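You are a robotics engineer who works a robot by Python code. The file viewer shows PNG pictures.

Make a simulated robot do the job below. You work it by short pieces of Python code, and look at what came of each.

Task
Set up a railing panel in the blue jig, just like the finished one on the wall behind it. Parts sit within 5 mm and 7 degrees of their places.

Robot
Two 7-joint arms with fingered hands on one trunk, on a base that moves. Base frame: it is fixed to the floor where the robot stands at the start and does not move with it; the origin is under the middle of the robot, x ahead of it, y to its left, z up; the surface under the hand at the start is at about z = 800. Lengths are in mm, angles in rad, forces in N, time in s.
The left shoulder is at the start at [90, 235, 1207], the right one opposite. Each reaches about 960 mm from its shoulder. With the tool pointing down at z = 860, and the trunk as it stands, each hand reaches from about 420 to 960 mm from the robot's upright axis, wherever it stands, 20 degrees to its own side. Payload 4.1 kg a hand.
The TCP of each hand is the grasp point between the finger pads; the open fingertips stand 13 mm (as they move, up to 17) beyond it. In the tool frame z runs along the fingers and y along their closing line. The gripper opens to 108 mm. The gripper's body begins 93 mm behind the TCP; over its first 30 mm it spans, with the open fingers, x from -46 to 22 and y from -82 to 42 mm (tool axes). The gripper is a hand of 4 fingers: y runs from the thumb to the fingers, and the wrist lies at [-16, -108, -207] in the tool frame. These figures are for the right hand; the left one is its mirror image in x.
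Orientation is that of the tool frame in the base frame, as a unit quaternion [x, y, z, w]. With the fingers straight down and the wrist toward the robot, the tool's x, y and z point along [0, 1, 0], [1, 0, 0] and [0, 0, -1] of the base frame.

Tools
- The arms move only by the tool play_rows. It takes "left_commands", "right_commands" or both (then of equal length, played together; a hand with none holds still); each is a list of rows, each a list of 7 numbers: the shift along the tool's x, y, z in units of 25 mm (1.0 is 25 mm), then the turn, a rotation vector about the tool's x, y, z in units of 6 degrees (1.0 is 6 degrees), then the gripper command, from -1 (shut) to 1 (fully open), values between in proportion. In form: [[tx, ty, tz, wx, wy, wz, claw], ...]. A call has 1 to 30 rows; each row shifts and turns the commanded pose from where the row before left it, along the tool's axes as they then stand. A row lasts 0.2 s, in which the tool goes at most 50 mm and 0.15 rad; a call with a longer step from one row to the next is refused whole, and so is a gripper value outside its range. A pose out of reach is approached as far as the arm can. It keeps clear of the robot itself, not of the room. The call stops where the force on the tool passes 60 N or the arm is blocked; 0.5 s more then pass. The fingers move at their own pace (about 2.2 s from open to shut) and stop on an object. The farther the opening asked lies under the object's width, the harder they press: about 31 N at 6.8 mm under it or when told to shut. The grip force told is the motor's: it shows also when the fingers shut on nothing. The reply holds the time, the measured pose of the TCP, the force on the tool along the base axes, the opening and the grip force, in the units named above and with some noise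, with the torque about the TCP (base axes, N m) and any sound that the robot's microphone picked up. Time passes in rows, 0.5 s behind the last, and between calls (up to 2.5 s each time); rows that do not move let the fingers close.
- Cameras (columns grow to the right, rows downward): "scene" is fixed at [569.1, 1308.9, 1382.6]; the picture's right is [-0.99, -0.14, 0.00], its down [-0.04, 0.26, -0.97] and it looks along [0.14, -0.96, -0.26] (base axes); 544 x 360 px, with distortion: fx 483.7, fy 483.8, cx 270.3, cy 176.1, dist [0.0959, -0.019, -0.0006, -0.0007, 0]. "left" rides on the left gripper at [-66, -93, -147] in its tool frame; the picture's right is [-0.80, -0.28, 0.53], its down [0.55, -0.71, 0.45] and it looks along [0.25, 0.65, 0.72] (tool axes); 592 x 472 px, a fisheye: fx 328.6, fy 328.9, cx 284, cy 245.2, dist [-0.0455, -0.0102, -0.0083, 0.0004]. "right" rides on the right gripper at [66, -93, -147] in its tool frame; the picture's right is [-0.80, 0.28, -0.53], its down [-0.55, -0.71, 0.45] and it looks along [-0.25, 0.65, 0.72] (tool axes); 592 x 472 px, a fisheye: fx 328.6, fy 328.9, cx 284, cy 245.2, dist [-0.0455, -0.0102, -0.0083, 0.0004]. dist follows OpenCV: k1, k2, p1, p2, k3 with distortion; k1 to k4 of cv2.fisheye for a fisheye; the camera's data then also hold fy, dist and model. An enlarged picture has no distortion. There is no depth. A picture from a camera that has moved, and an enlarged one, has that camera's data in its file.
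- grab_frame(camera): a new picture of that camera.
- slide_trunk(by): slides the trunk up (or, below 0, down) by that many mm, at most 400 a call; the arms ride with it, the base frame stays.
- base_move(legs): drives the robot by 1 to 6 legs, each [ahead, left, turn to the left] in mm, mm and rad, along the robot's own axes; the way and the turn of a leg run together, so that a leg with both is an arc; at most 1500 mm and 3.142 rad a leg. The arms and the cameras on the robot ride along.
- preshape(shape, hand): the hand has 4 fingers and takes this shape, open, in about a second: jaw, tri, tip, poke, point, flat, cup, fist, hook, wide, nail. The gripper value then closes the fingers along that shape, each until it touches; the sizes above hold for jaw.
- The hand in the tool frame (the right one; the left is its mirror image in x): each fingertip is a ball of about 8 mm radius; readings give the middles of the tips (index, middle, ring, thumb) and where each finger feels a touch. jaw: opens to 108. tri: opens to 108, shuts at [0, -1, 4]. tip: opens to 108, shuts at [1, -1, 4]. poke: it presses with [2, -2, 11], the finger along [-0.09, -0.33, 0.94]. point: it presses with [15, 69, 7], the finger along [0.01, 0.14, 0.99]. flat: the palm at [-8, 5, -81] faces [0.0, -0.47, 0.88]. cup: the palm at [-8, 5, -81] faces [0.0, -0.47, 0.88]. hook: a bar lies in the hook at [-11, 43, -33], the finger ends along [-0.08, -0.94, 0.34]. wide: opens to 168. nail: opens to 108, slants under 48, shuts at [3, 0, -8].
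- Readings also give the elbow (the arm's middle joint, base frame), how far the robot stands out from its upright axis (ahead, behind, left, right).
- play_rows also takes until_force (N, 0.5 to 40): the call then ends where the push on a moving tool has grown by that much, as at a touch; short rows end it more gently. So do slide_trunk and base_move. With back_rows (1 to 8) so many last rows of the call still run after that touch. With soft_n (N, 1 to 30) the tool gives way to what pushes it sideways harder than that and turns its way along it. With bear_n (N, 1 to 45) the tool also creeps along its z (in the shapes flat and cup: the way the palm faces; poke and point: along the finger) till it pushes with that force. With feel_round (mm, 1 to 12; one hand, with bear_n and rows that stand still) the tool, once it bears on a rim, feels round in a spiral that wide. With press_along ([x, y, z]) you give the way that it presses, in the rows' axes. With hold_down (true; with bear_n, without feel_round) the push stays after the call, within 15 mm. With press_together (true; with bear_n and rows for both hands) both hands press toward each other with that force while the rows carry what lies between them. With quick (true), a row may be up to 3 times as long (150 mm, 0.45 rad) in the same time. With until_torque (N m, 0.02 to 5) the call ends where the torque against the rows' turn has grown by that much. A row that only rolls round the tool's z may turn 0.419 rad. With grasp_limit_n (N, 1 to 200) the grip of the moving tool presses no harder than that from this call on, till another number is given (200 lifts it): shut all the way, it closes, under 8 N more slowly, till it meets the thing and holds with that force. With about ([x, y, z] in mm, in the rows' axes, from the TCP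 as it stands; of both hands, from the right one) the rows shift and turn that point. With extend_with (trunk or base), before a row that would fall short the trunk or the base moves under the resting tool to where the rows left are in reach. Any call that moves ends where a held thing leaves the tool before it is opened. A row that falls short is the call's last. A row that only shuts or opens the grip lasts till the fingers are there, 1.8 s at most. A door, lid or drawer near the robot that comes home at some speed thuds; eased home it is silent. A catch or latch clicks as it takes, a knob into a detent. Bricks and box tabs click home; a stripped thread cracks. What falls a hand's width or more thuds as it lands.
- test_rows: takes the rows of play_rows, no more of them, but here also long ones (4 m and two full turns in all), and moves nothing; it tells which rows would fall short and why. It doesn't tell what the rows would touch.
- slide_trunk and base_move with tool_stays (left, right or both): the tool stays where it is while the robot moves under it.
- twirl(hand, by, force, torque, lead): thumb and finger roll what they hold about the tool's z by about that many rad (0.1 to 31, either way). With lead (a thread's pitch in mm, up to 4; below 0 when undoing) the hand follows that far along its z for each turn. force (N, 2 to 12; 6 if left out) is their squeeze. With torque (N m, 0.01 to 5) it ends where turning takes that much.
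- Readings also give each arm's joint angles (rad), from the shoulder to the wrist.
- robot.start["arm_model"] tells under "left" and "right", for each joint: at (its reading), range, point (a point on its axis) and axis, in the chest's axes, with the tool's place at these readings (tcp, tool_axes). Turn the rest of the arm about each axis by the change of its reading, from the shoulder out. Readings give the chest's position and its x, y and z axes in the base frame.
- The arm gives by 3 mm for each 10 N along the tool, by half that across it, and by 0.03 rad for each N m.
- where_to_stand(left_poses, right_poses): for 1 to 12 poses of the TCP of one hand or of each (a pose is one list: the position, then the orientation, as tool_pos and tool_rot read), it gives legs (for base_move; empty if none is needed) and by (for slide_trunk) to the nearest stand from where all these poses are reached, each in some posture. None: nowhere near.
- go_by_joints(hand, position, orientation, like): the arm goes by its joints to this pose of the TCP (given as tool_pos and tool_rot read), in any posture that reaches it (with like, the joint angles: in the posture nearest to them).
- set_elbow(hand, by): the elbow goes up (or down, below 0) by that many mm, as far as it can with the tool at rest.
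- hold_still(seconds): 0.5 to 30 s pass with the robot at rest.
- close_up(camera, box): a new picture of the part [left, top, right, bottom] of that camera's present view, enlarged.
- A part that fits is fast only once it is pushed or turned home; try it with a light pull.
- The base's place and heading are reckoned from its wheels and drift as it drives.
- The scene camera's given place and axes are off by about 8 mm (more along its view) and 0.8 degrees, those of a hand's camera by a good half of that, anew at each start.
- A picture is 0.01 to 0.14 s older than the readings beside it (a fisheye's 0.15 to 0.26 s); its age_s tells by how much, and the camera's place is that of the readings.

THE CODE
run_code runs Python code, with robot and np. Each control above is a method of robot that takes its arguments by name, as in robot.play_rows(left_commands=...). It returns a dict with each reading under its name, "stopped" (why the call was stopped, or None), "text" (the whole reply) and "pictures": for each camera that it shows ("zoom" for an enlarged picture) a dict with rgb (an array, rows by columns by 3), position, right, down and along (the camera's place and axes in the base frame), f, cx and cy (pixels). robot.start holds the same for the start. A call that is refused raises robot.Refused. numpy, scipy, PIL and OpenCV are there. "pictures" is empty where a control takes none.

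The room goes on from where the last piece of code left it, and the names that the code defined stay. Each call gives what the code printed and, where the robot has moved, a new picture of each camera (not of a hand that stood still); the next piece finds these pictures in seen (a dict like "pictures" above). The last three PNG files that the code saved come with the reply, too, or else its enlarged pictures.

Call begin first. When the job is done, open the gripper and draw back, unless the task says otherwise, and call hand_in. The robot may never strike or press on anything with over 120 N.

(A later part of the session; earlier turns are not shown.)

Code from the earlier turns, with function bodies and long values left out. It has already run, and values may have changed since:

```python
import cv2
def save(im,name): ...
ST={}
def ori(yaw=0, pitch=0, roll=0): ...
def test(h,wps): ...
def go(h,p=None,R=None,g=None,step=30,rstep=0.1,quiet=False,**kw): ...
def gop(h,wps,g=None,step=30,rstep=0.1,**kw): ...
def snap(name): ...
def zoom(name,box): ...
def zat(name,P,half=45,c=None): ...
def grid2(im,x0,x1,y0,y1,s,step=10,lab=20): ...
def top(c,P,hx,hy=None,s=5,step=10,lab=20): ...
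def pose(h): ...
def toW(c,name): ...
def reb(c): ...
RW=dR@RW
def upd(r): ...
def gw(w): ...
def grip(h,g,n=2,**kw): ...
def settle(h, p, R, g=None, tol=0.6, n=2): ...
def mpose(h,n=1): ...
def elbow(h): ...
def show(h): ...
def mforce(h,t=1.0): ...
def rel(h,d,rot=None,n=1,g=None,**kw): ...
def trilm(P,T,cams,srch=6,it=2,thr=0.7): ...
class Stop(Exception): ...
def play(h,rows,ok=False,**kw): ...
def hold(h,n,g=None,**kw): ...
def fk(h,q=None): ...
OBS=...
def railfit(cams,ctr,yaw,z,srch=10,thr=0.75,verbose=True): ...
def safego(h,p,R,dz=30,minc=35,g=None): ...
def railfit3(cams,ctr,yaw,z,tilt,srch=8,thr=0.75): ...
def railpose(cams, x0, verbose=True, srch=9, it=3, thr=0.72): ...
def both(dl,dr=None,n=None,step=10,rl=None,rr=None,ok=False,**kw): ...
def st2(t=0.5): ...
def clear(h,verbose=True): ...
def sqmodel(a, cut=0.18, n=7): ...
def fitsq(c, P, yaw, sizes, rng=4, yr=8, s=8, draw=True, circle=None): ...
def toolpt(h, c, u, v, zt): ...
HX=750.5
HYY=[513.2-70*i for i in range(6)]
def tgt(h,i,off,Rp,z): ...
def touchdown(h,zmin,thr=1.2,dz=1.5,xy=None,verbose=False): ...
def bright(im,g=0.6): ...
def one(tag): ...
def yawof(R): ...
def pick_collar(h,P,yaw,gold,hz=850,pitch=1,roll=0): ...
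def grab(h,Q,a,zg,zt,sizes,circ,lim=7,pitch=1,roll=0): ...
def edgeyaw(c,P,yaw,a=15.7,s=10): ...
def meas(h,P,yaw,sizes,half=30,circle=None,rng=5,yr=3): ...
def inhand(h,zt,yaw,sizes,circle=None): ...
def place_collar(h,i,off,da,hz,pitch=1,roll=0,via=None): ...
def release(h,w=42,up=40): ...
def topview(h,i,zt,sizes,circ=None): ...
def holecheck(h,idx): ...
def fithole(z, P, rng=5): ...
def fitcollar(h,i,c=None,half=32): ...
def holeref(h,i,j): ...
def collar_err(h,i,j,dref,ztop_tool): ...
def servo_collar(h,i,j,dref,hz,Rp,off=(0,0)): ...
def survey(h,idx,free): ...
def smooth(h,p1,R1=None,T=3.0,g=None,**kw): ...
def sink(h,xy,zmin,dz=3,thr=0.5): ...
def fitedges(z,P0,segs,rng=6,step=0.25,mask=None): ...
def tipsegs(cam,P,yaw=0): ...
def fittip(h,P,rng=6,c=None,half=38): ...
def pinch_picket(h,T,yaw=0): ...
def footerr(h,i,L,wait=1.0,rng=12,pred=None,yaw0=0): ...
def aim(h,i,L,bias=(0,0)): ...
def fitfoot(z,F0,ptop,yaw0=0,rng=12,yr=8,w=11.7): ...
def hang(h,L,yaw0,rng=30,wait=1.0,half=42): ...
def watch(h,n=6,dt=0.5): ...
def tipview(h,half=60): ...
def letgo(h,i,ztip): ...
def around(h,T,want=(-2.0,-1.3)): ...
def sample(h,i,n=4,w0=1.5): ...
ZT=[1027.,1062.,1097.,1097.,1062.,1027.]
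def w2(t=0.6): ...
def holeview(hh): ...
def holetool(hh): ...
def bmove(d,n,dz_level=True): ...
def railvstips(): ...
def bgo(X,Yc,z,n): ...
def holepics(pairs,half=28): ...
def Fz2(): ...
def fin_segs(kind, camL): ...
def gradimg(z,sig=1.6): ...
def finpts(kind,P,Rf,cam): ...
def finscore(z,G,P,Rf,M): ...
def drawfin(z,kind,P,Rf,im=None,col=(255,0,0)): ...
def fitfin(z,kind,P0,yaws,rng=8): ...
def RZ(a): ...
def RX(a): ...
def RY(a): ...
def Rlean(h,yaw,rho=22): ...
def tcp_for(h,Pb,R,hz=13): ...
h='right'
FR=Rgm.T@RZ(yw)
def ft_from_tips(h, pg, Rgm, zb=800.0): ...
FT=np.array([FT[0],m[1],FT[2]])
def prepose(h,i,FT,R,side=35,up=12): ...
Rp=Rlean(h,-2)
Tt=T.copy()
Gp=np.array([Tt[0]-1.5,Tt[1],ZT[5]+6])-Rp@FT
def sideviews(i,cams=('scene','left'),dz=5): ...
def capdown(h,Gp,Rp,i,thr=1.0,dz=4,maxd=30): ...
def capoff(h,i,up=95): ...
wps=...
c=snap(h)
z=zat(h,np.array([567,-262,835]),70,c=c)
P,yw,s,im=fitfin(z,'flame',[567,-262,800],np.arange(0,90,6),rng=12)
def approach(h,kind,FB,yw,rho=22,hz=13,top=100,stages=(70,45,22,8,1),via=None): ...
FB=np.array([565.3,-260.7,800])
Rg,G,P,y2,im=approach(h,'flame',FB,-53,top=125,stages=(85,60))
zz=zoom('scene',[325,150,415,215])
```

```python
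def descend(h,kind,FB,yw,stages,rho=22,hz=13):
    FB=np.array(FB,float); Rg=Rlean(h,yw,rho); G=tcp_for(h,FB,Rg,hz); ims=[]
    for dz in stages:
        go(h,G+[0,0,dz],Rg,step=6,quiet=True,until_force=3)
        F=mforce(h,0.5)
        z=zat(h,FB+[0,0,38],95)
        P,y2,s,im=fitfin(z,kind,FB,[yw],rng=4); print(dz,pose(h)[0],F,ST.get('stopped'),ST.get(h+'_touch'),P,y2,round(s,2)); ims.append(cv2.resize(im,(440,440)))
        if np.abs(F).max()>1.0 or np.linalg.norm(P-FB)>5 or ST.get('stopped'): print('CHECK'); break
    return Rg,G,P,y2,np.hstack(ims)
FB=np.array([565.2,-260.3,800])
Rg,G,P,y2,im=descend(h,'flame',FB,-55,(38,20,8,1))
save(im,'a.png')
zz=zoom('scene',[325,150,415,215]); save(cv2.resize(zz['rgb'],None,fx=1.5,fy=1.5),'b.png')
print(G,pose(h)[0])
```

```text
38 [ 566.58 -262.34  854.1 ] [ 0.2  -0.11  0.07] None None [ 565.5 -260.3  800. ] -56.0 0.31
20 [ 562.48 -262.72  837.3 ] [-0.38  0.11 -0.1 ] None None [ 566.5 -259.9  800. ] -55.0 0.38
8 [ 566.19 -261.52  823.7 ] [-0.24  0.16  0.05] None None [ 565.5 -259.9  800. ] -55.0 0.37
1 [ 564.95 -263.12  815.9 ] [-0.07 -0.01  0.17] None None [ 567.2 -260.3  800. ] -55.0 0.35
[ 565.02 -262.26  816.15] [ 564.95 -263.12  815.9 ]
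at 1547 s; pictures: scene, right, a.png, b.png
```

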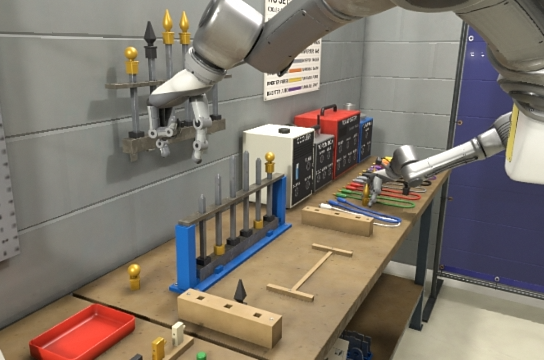

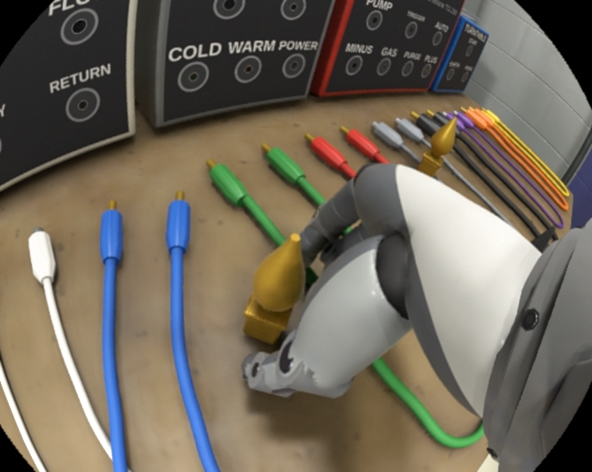

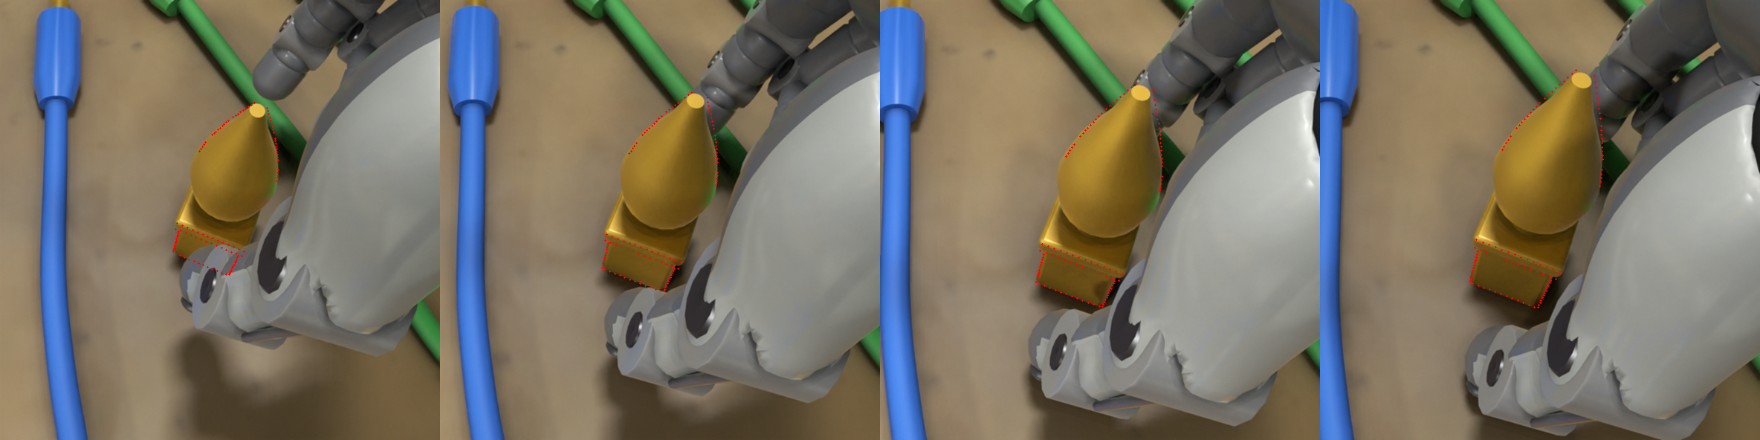

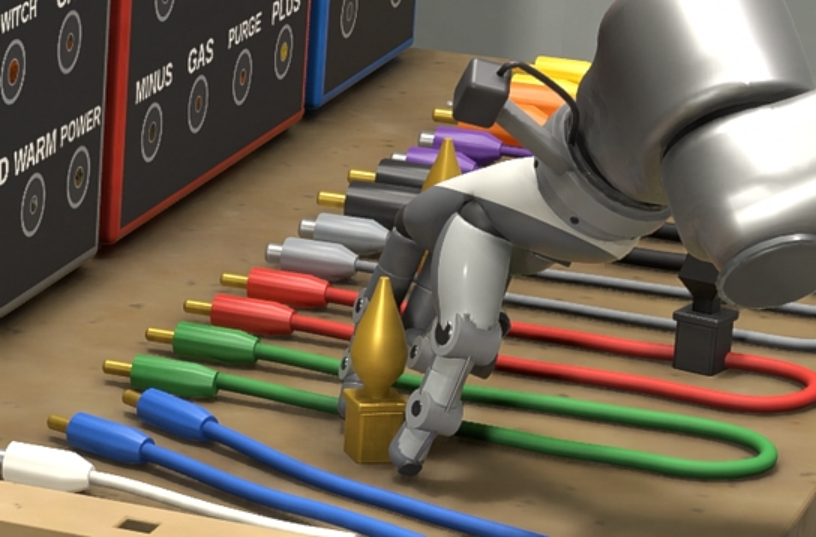

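```python
def closefin(h,kind,FB,yw,f=12):
    global FT,FR
    hold(h,8,-1,grasp_limit_n=f)
    watch(h,1)
    pg,Rgm=pose(h)
    z=zat(h,FB+[0,0,38],90)
    P,y2,s,im=fitfin(z,kind,FB,[yw],rng=4); print(pg,P,y2,s)
    FT=Rgm.T@(P-pg); FR=Rgm.T@RZ(y2); m=ft_from_tips(h,pg,Rgm); print('finial in tool',FT,'tips mid',m)
    FT=np.array([FT[0],m[1],FT[2]])
    rel(h,[0,0,8],n=3)
    watch(h,2)
    p,R=pose(h)
    z=zat(h,p+R@FT+[0,0,38],90)
    return np.hstack([im,drawfin(z,kind,p+R@FT,R@FR)])
rel(h,[1.5,0.9,1],n=2)
save(closefin(h,'flame',np.array([566.2,-260.2,800]),-55),'a.png')
zz=zoom('scene',[325,150,415,215]); save(cv2.resize(zz['rgb'],None,fx=1.5,fy=1.5),'b.png')
```

```text
[0.8, 14.3, 3.9] [-0.9, -16.6, 3.0] w 16.9 f 12.1 F [-0.16, -0.04, 0.37] [0.3, 9.7, 4.4] [0.4, -11.8, 2.9]
[ 566.37 -262.94  817.  ] [ 567.6 -262.   800. ] -55.0 0.2748849329211095
finial in tool [-4.87 -0.03 16.36] tips mid [-0.05 -1.15  3.45]
    [0.8, 14.3, 3.9] [-0.9, -16.6, 3.0] w 16.9 f 12.3 F [-0.4, -0.29, -0.87] [-0.1, 10.8, 4.3] [-0.4, -10.7, 3.0]
    [0.8, 14.3, 3.9] [-0.9, -16.6, 3.0] w 16.9 f 12.1 F [-0.38, -0.02, -0.18] [-0.4, 10.2, 3.3] [-0.2, -11.1, 2.7]
at 1554 s; pictures: scene, right, a.png, b.png
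```

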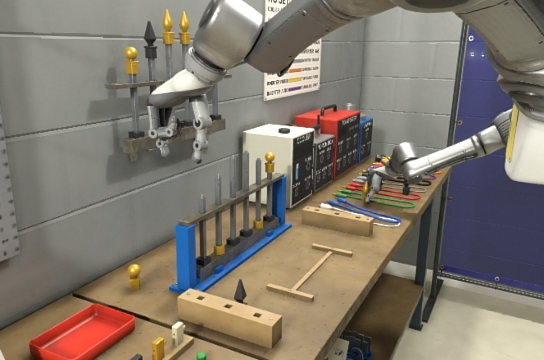

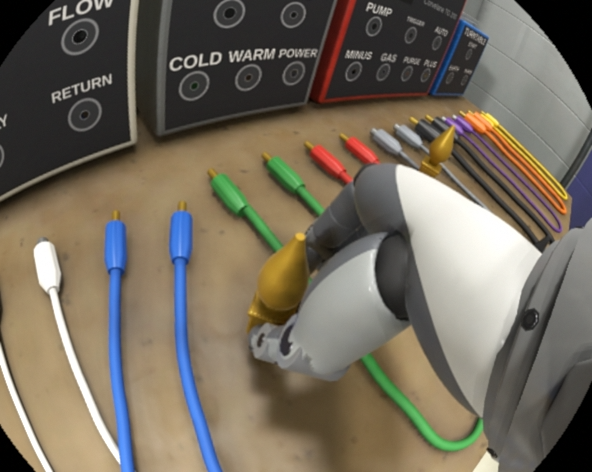

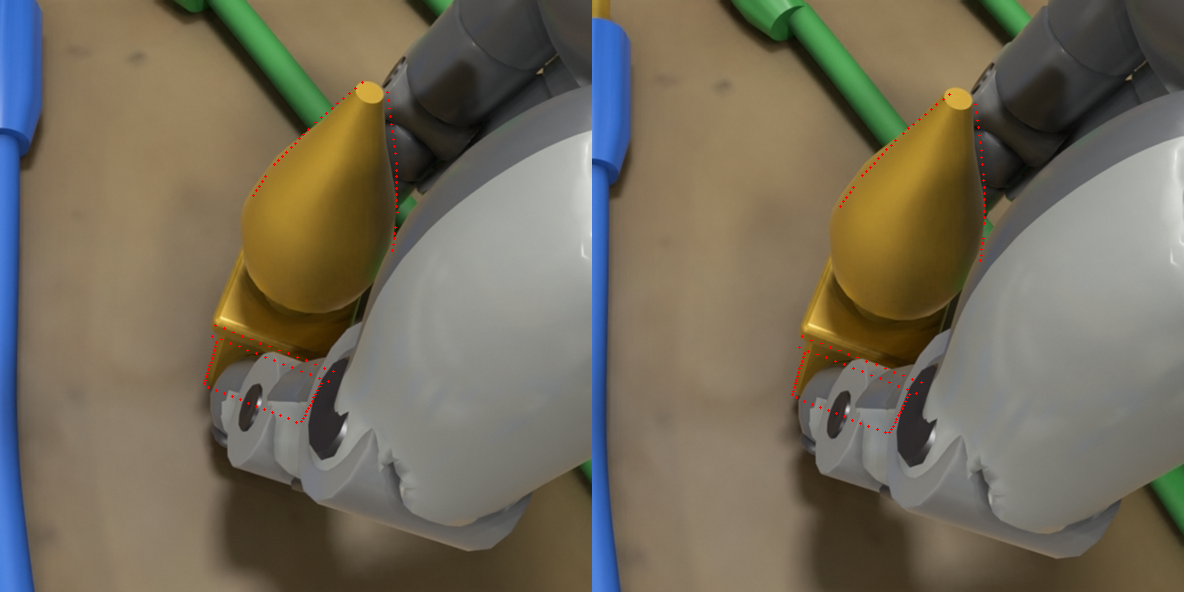

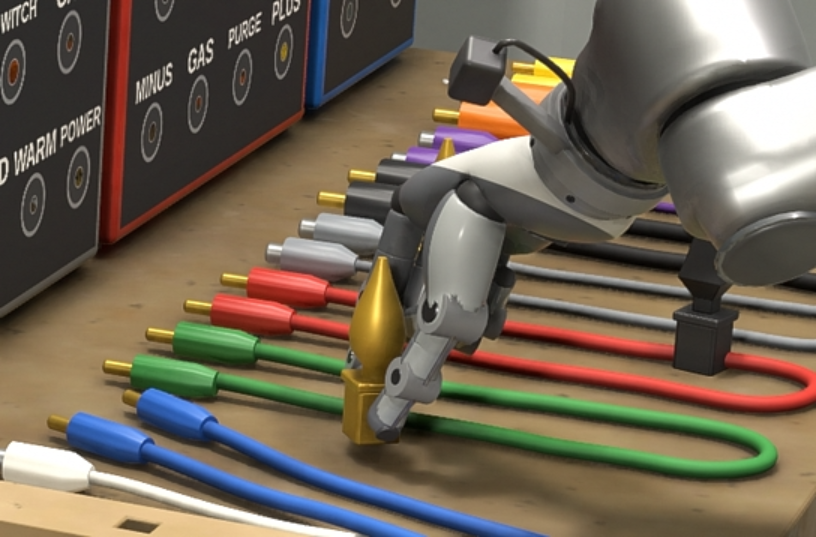

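```python
def overtip(h,i,kind,yaw=0,bias=(0,0)):
    global Gp,Rp,Tt
    Rp=Rlean(h,yaw); Pp=prepose(h,i,FT,Rp)
    smooth(h,np.array([635,Pp[1],Pp[2]+10]),Rp,T=max(2.0,np.linalg.norm(pose(h)[0]-np.array([635,Pp[1],Pp[2]+10]))/90))
    smooth(h,Pp,Rp,T=3.0)
    watch(h,1); clear(h)
    Tt,sc,im=fittip(h,np.array([HX,HYY[i],ZT[i]]),rng=7); print('tip',Tt,sc)
    p,R=pose(h); print('base',p+R@FT)
    z=zat(h,p+R@FT+[0,0,38],90)
    im2=drawfin(z,kind,p+R@FT,R@FR)
    if sc<0.45: return np.hstack([im,im2])
    Gp=np.array([Tt[0]+bias[0],Tt[1]+bias[1],ZT[i]+6])-Rp@FT
    smooth(h,Gp,Rp,T=2.0)
    settle(h,Gp,Rp,n=2,tol=1.0)
    upd(robot.hold_still(seconds=0.5))
    p,R=pose(h); print('base',p+R@FT)
    return np.hstack([im,im2]+sideviews(i,('scene',),15))
p,R=pose(h)
smooth(h,p+np.array([0,20,180]),None,T=3.0)
smooth(h,np.array([620,50,1130]),Rlean(h,0),T=5.0)
save(overtip(h,2,'flame',0,(-0.5,0)),'a.png')
```

```text
[0.8, 14.3, 3.9] [-0.9, -16.6, 3.0] w 16.7 f 11.9 F [-0.02, -0.11, -0.45] [1.2, 9.6, 4.1] [0.1, -11.0, 3.7]
   clear right [(81, 'palm', 'P3'), (104, 'palm', 'P2'), (122, 'palm', 'P4')]
tip [ 750.75  372.7  1097.  ] 0.7260026224466221
base [ 750.67  338.34 1110.81]
base [ 750.78  372.81 1103.3 ]
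at 1577 s; pictures: scene, right, a.png
```

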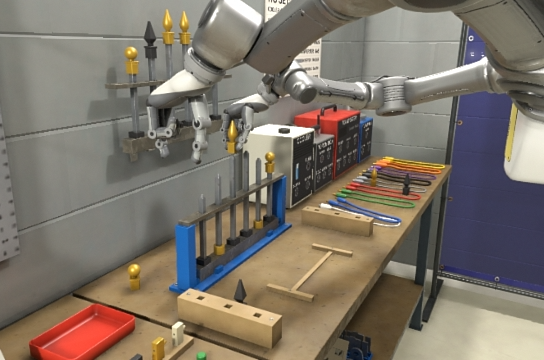

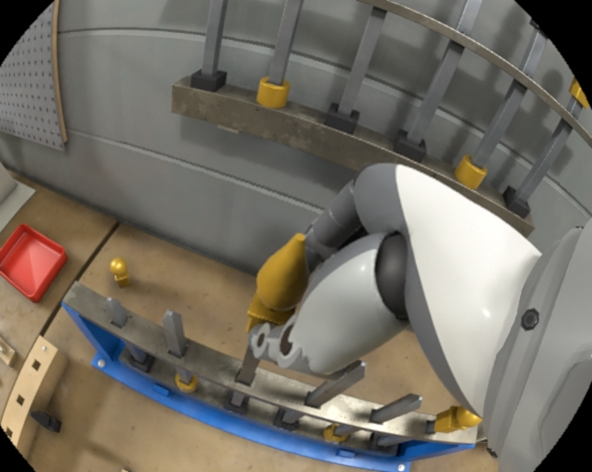

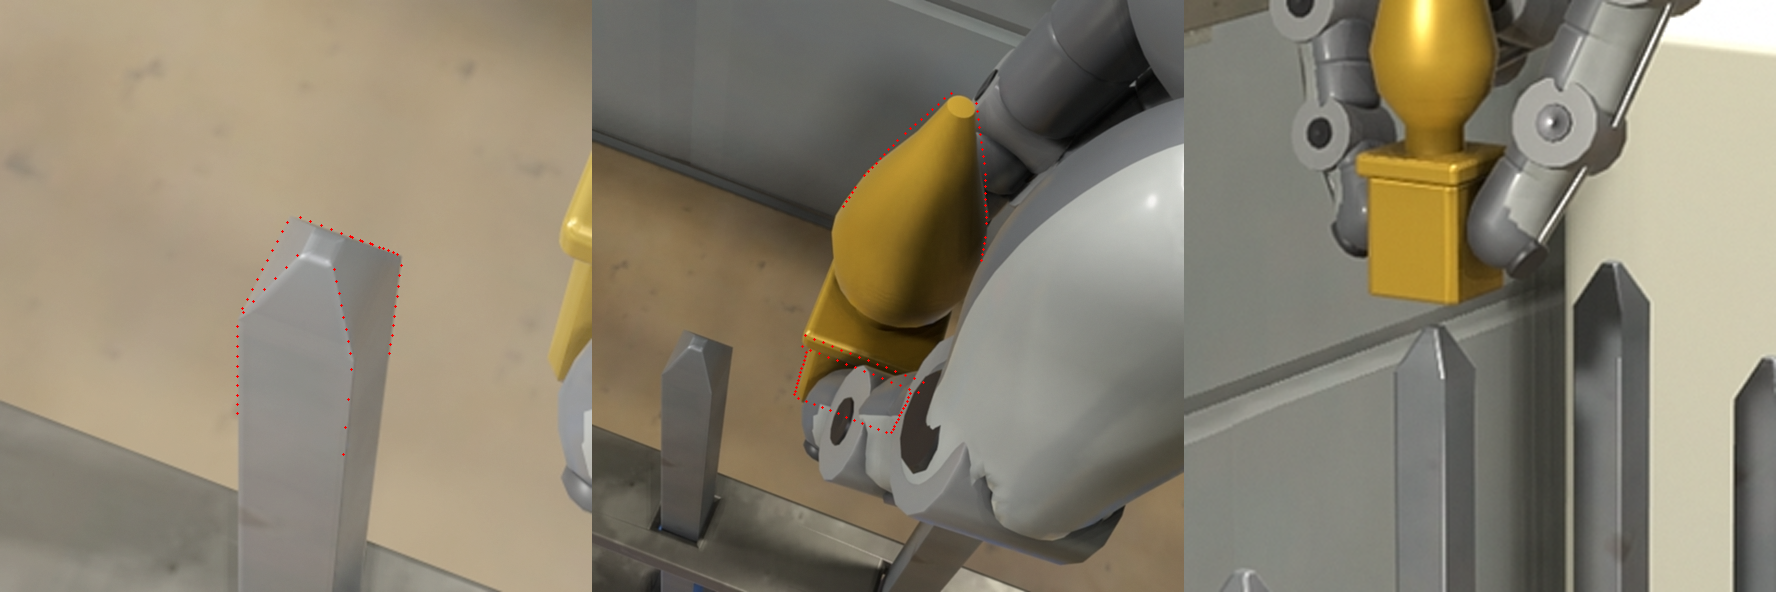

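```python
r=capdown(h,Gp,Rp,2,maxd=31)
save(np.hstack(sideviews(2,('scene',),5)+[zat(h,pose(h)[0],90)['rgb']]),'a.png')
```

```text
[ 1.2 -0.2  1.8] [ 0.1  0.1 -0.6]
    [-1.   0.4 -2.8] [ 0.2 -0.2 -0.6]
    [-0.4  0.6 -5.8] [ 0.  -0.  -0.7]
    [ -1.2  -0.4 -11.3] [-0.1  0.2 -0.6]
    [  0.1  -1.9 -14.5] [ 0.1  1.7 -0.3]
    [ -0.4  -1.6 -16.7] [-0.3  1.1 -0.1]
    [ -1.5   0.8 -20.7] [ 0.   0.2 -0.4]
    [ -1.    1.1 -23.1] [-0.1  0.  -0.5]
    [ -0.5  -0.2 -25.2] [-0.6  1.9  0.3]
    [  0.5   0.7 -26.3] [-0.4  1.9  4.4]
at 1591 s; pictures: scene, right, a.png
```

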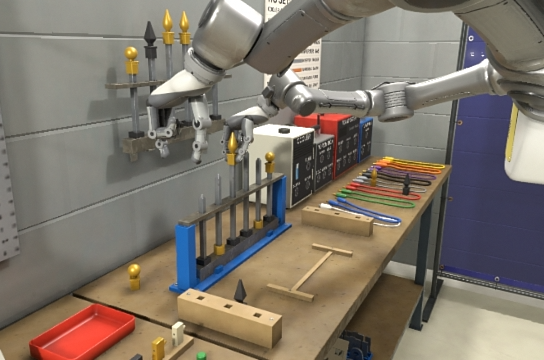

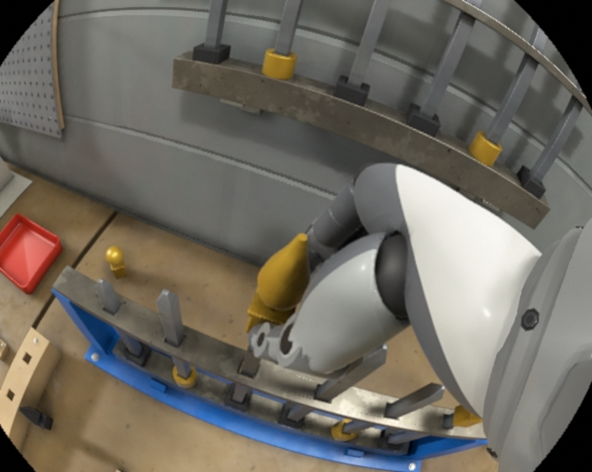

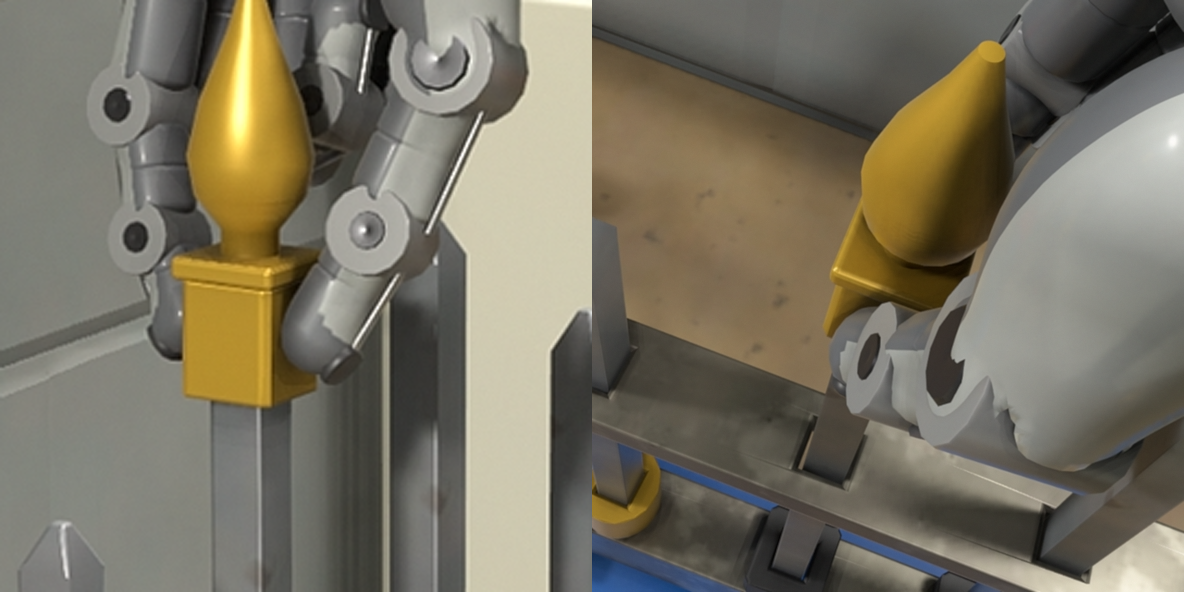

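```python
rel(h,[0,1.2,0.5],n=1); mforce(h,0.5)
capoff(h,2,112)
OBS['P2']=(750.5,HYY[2],1158,13)
im=sideviews(2,('scene',),10)[0]
gop(h,[(np.array([640,330,1210]),Rlean(h,0,15)),(np.array([600,-100,1200]),Rlean(h,0,0))])
save(im,'a.png')
```

```text
52.5 None
right: p=[ 752.   372.3 1199.8] ypr=-0.1,0.1,22.1 F=[ 0.6 -1.3 -0.5] T=[-0.03  0.01 -0.01] w=52.5 gf=0.0 elb=[ 437.   16. 1283.] stop=None
right: p=[ 599.3 -100.  1198.9] ypr=0.2,-0.0,0.2 F=[-0.3  0.8  0.1] T=[ 0.02 -0.02  0.  ] w=52.5 gf=0.1 elb=[ 177. -263. 1370.] stop=None
at 1604 s; pictures: scene, right, a.png
```

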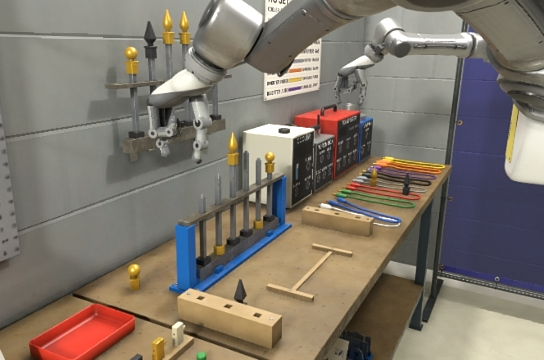

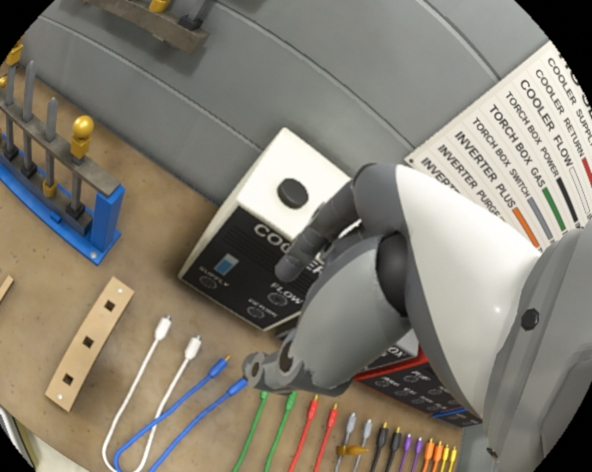

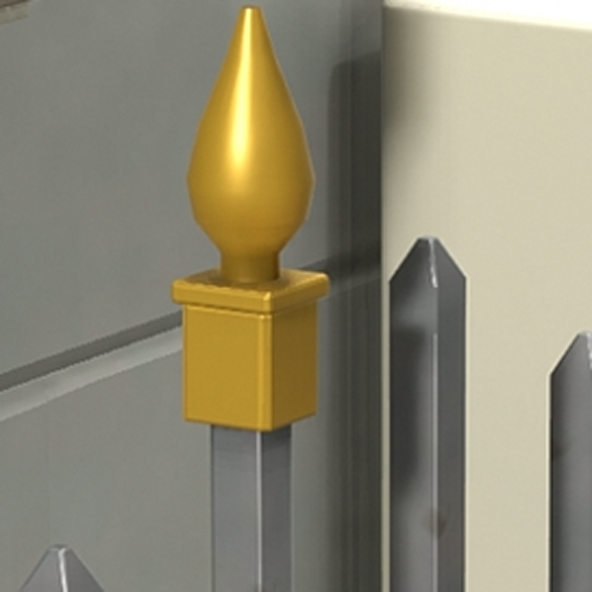

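```python
FB=np.array([582,611.3,800]); Rg=Rlean(h,8); G=tcp_for(h,FB,Rg)
via=[(np.array([590,250,1100]),Rlean(h,4,15)),(np.array([585,560,990]),Rg)]
print(test(h,via+[(G+[0,0,125],Rg),(G,Rg)]))
gop('left',[(np.array([560,860,1230]),ori(15,0,0))])
Rg,G,P,y2,im=approach(h,'spear',FB,8,top=125,stages=(85,60),via=via)
save(im,'a.png')
```

```text
every row is in reach
right fingertips at the last pose, as now bent (base frame): [[788.0, 365.0, 810.0], [744.0, 343.0, 858.0], [737.0, 325.0, 860.0], [720.0, 375.0, 810.0]]
left: p=[ 561.5  861.  1230.9] ypr=14.9,-0.1,0.1 F=[0.7 0.4 0.1] T=[ 0.01 -0.02  0.03] w=53.3 gf=0.0 elb=[ 118.  936. 1468.] stop=None
right: p=[585.7 610.2 939.2] ypr=8.0,-0.0,21.8 F=[-0.3  0.3  0.5] T=[ 0.02 -0.   -0.01] w=52.5 gf=0.2 elb=[ 373.  182. 1120.] stop=None
85 [584.84 609.29 901.  ] [-0.1  -0.4   0.04] None None [581.3 613.3 800. ] 9.0 0.32
60 [582.86 610.39 875.4 ] [-0.09  0.14  0.31] None None [582.3 613.6 800. ] 9.0 0.33
at 1617 s; pictures: scene, right, left, a.png
```

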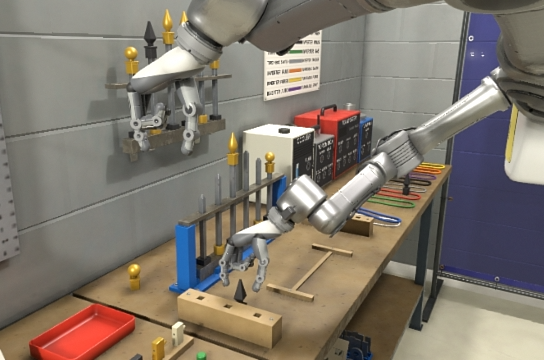

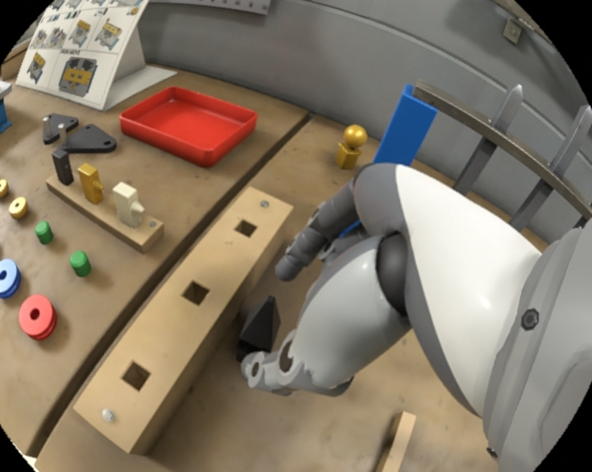

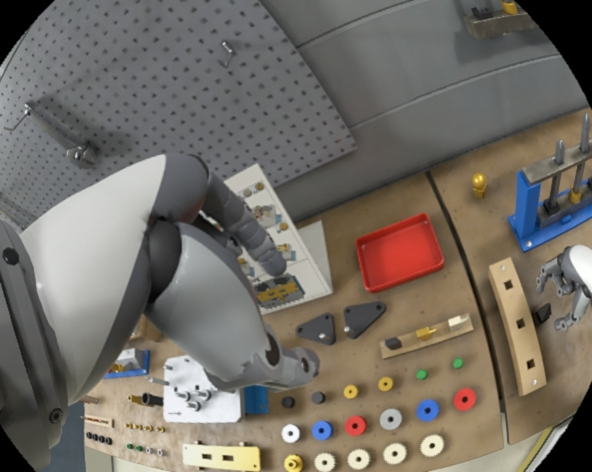

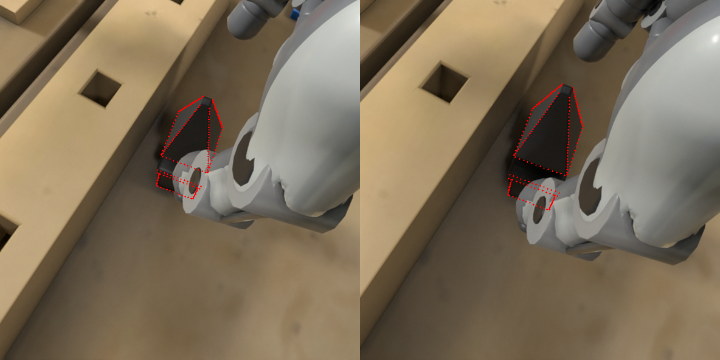

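```python
FB=np.array([582,613.4,800])
Rg,G,P,y2,im=descend(h,'spear',FB,9,(38,20,8,1))
save(im,'a.png'); print(G,pose(h)[0])
```

```text
38 [585.38 612.87 854.  ] [-0.37 -0.09  0.01] None None [582.3 613.7 800. ] 8.0 0.35
20 [582.64 612.22 835.6 ] [-0.25 -0.13  0.12] None None [583.  612.7 800. ] 9.0 0.38
8 [582.95 610.74 827.1 ] [-0.3  -0.12 -0.14] None None [583.  613.7 800. ] 9.0 0.35
1 [585.32 612.74 816.1 ] [-0.15  0.06  0.22] None None [584.  613.1 800. ] 9.0 0.34
[583.68 612.38 816.15] [585.32 612.74 816.1 ]
at 1623 s; pictures: scene, right, a.png
```

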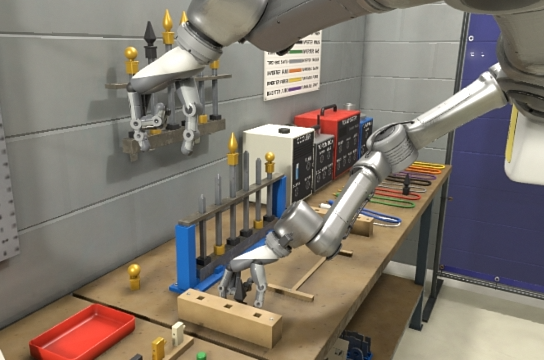

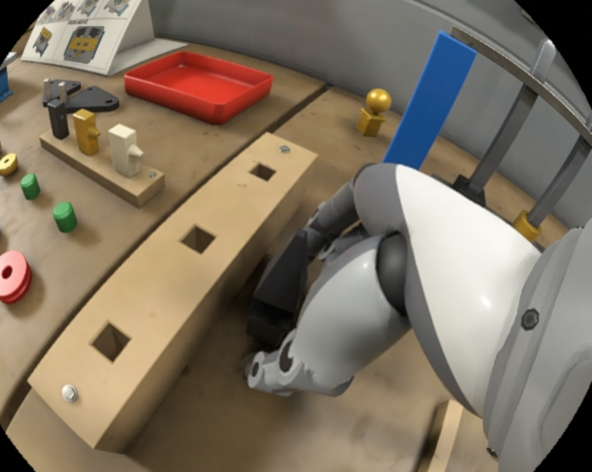

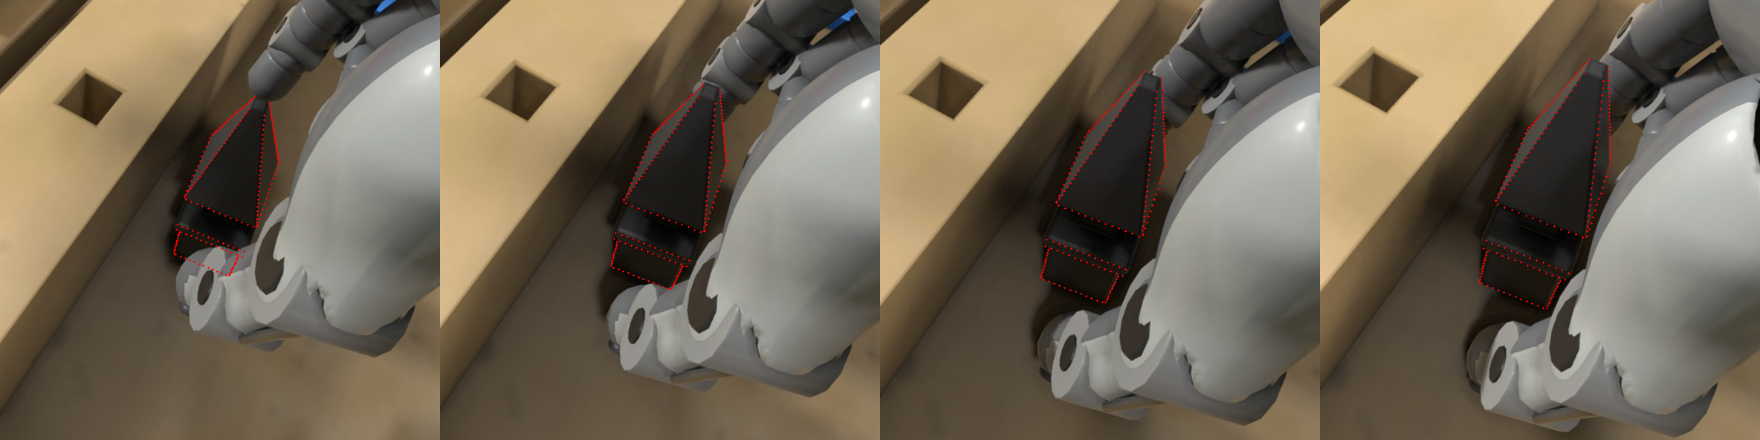

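```python
im=closefin(h,'spear',np.array([583.5,613.2,800]),9)
save(im,'a.png')
p,R=pose(h)
smooth(h,p+np.array([0,-5,20]),None,T=1.4)
Rp=Rlean(h,0); Gp=np.array([630,520,800.])-Rp@FT
smooth(h,Gp+[0,0,25],Rp,T=3.0)
smooth(h,Gp+[0,0,6],Rp,T=1.6)
for k in range(8):
    rel(h,[0,0,-1.8],n=1); F=mforce(h,0.5); p,R=pose(h); print(p+R@FT,F)
    if F[2]>0.6: break
zz=zoom('scene',[195,225,285,300]); save(cv2.resize(zz['rgb'],None,fx=1.5,fy=1.5),'b.png')
```

```text
[2.0, 13.7, 4.3] [-0.3, -18.0, 3.3] w 14.1 f 12.4 F [-0.32, 0.3, -0.29] [0.8, 9.6, 5.4] [0.1, -12.4, 3.2]
[585.29 612.84 816.1 ] [584.8 613.8 800. ] 11.0 0.3254454198207961
finial in tool [-5.12 -0.31 15.3 ] tips mid [ 0.85 -2.15  3.8 ]
    [2.0, 13.7, 4.3] [0.0, -16.5, 3.1] w 14.3 f 12.2 F [-0.17, 0.0, -0.88] [1.3, 8.5, 4.8] [-0.2, -12.1, 2.1]
    [2.0, 13.7, 4.3] [0.0, -16.5, 3.1] w 14.3 f 11.7 F [-0.18, -0.11, -0.65] [0.8, 9.5, 4.9] [0.7, -12.1, 3.6]
[629.39 520.46 804.29] [ 0.52  0.22 -0.58]
[630.63 520.26 803.39] [ 0.1  -0.53 -0.86]
[630.47 520.41 801.09] [-0.09  0.21 -0.74]
[629.1  519.19 800.39] [-0.29  0.6   0.73]
at 1640 s; pictures: scene, right, a.png, b.png
```

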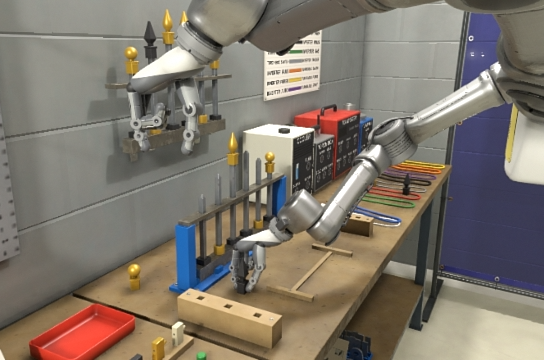

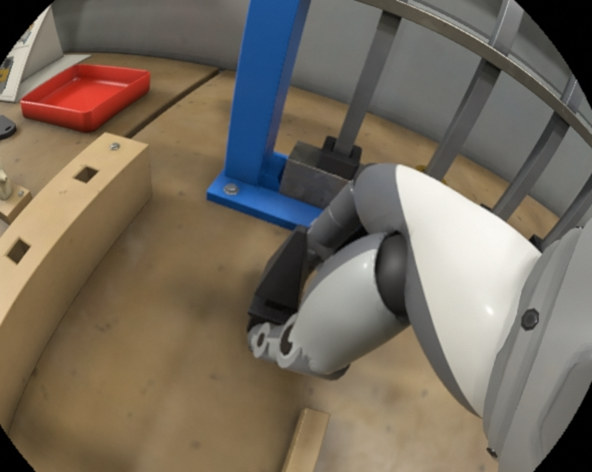

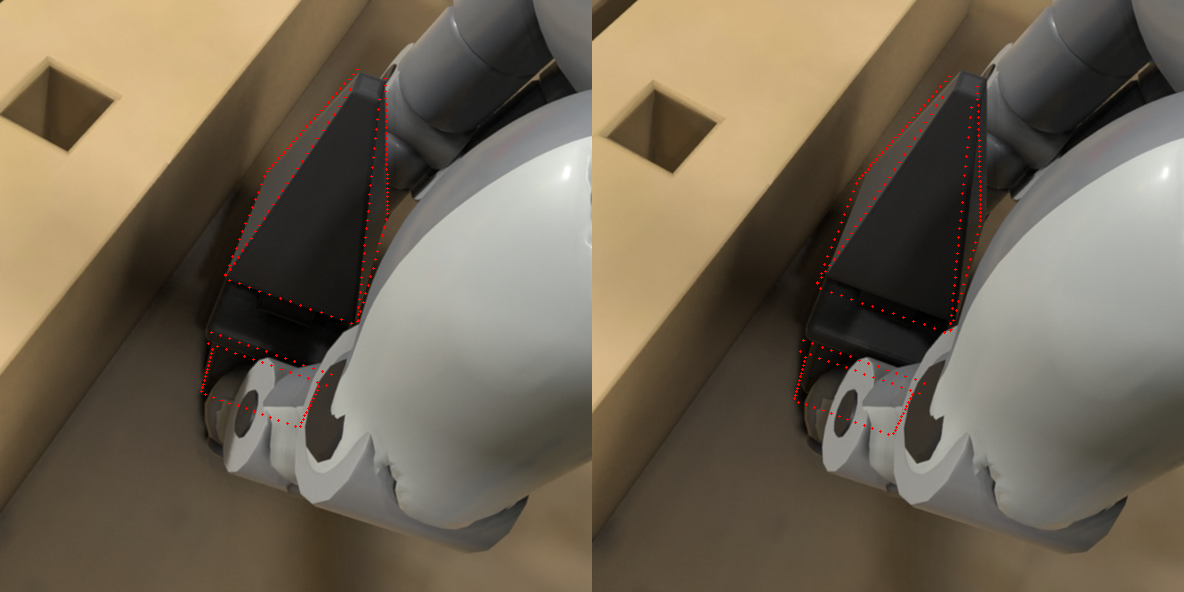

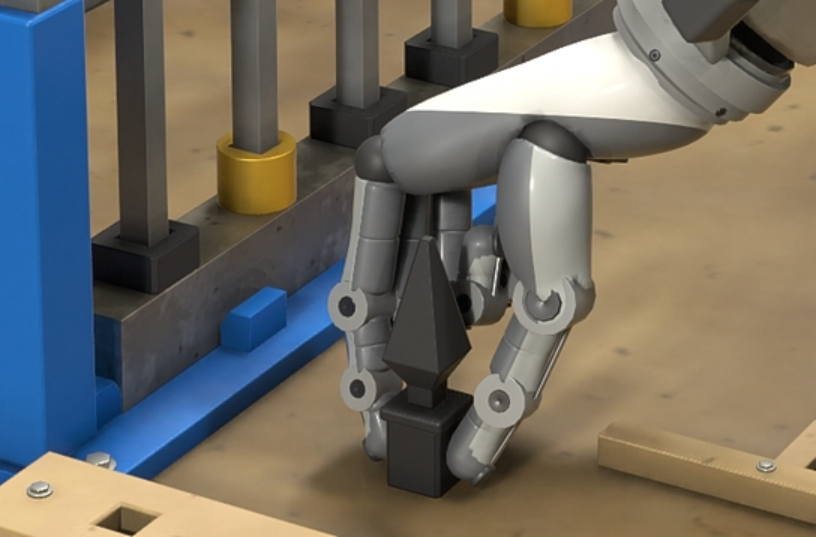

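```python
hold(h,3,-1,grasp_limit_n=4)
hold(h,6,gw(52),ok=True)
z=zat(h,np.array([630,520,838.]),95)
P,y2,s,im=fitfin(z,'spear',[630,520,800],[0],rng=4); print(P,y2,s)
save(im,'a.png')
if s>0.27:
    rel(h,[0,0,110],n=12,ok=True)
    gop(h,[(np.array([590,400,1020]),Rlean(h,0,20)),(np.array([590,100,1130]),Rlean(h,0,10)),(np.array([600,-120,1200]),Rlean(h,0,0))])
```

```text
[633.  518.6 800. ] 1.0 0.33681055208169064
right: p=[ 599.6 -123.9 1201. ] ypr=0.2,0.0,0.3 F=[-0.5 -1.3 -0.7] T=[-0.02 -0.01  0.03] w=52.2 gf=0.0 elb=[ 162. -253. 1453.] stop=None
at 1653 s; pictures: scene, right, a.png
```

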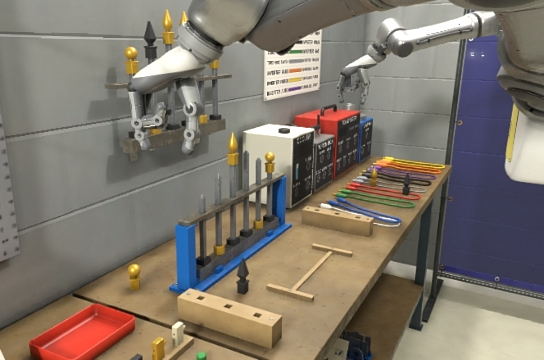

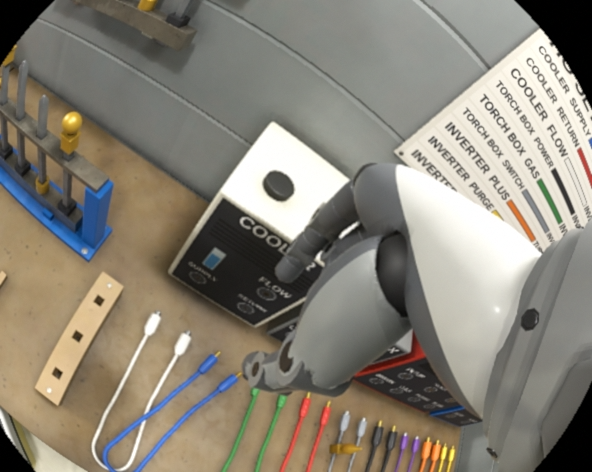

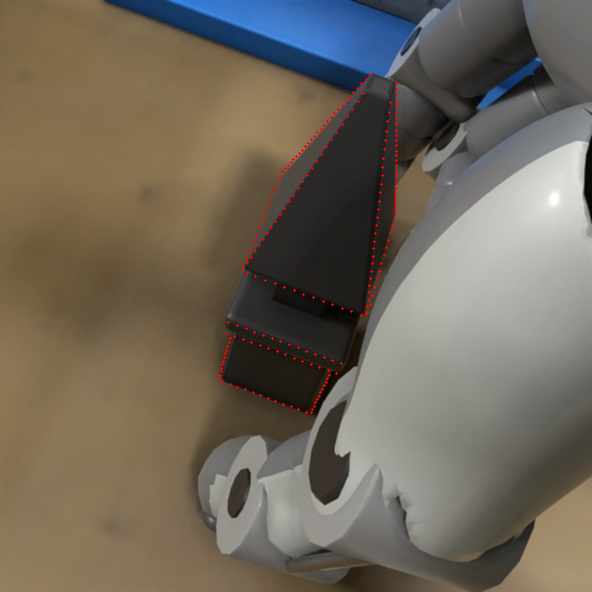

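```python
h='left'
FB=np.array([632,519,800.]); Rg=Rlean(h,0); G=tcp_for(h,FB,Rg)
via=[(np.array([590,620,1080]),Rlean(h,0,20))]
print(test(h,via+[(G+[0,0,125],Rg),(G,Rg),(np.array([635,478,1100]),Rg),(np.array([750,478,1090]),Rg),(np.array([750,443,1052]),Rg)]))
Rg,G,P,y2,im=approach(h,'spear',FB,0,top=125,stages=(85,60),via=via)
save(im,'a.png')
```

```text
every row is in reach
left fingertips at the last pose, as now bent (base frame): [[883.0, 147.0, 1046.0], [856.0, 187.0, 1094.0], [861.0, 207.0, 1096.0], [820.0, 173.0, 1046.0]]
left: p=[632.1 518.4 942.2] ypr=-0.4,-0.3,-21.8 F=[ 0.3 -0.4 -0.7] T=[-0.    0.03  0.04] w=53.3 gf=0.1 elb=[ 338.  854. 1284.] stop=None
85 [633.14 520.48 898.4 ] [-0.06 -0.02 -0.47] None None [632.  519.3 800. ] 0.0 0.34
60 [632.03 520.31 875.4 ] [ 0.05 -0.07  0.28] None None [630.7 518.6 800. ] 0.0 0.36
at 1661 s; pictures: scene, left, a.png
```

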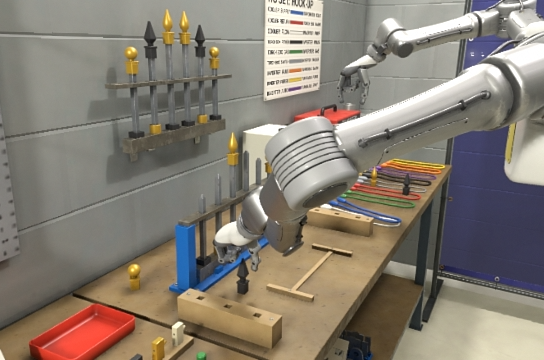

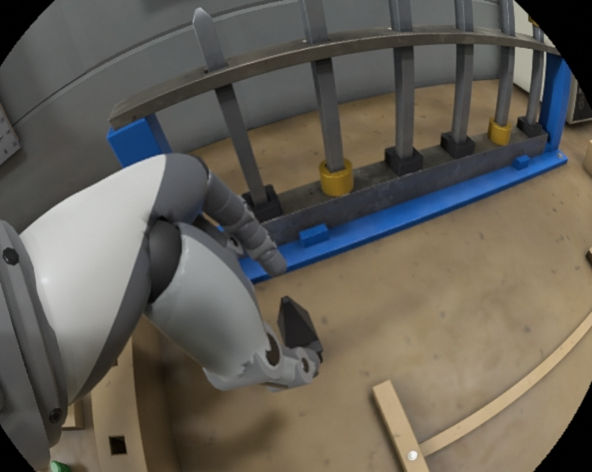

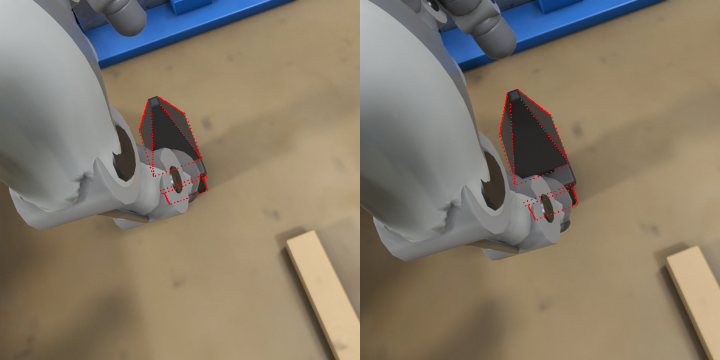

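```python
FB=np.array([631.5,520,800])
Rg,G,P,y2,im=descend(h,'spear',FB,0,(38,20,8,1.5))
save(im,'a.png'); print(G,pose(h)[0])
```

```text
38 [634.2  521.38 855.8 ] [-0.22  0.06  0.08] None None [630.5 517.3 800. ] 0.0 0.36
20 [632.84 521.33 835.4 ] [ 0.21 -0.12  0.23] None None [631.9 518.  800. ] 0.0 0.35
8 [633.15 521.65 824.8 ] [0.23 0.18 0.12] None None [631.2 517.  800. ] 0.0 0.39
1.5 [633.13 520.8  817.2 ] [-0.08 -0.08  0.02] None None [631.1 518.6 800. ] 1.0 0.33
[633.   521.27 816.15] [633.13 520.8  817.2 ]
at 1668 s; pictures: scene, left, a.png
```

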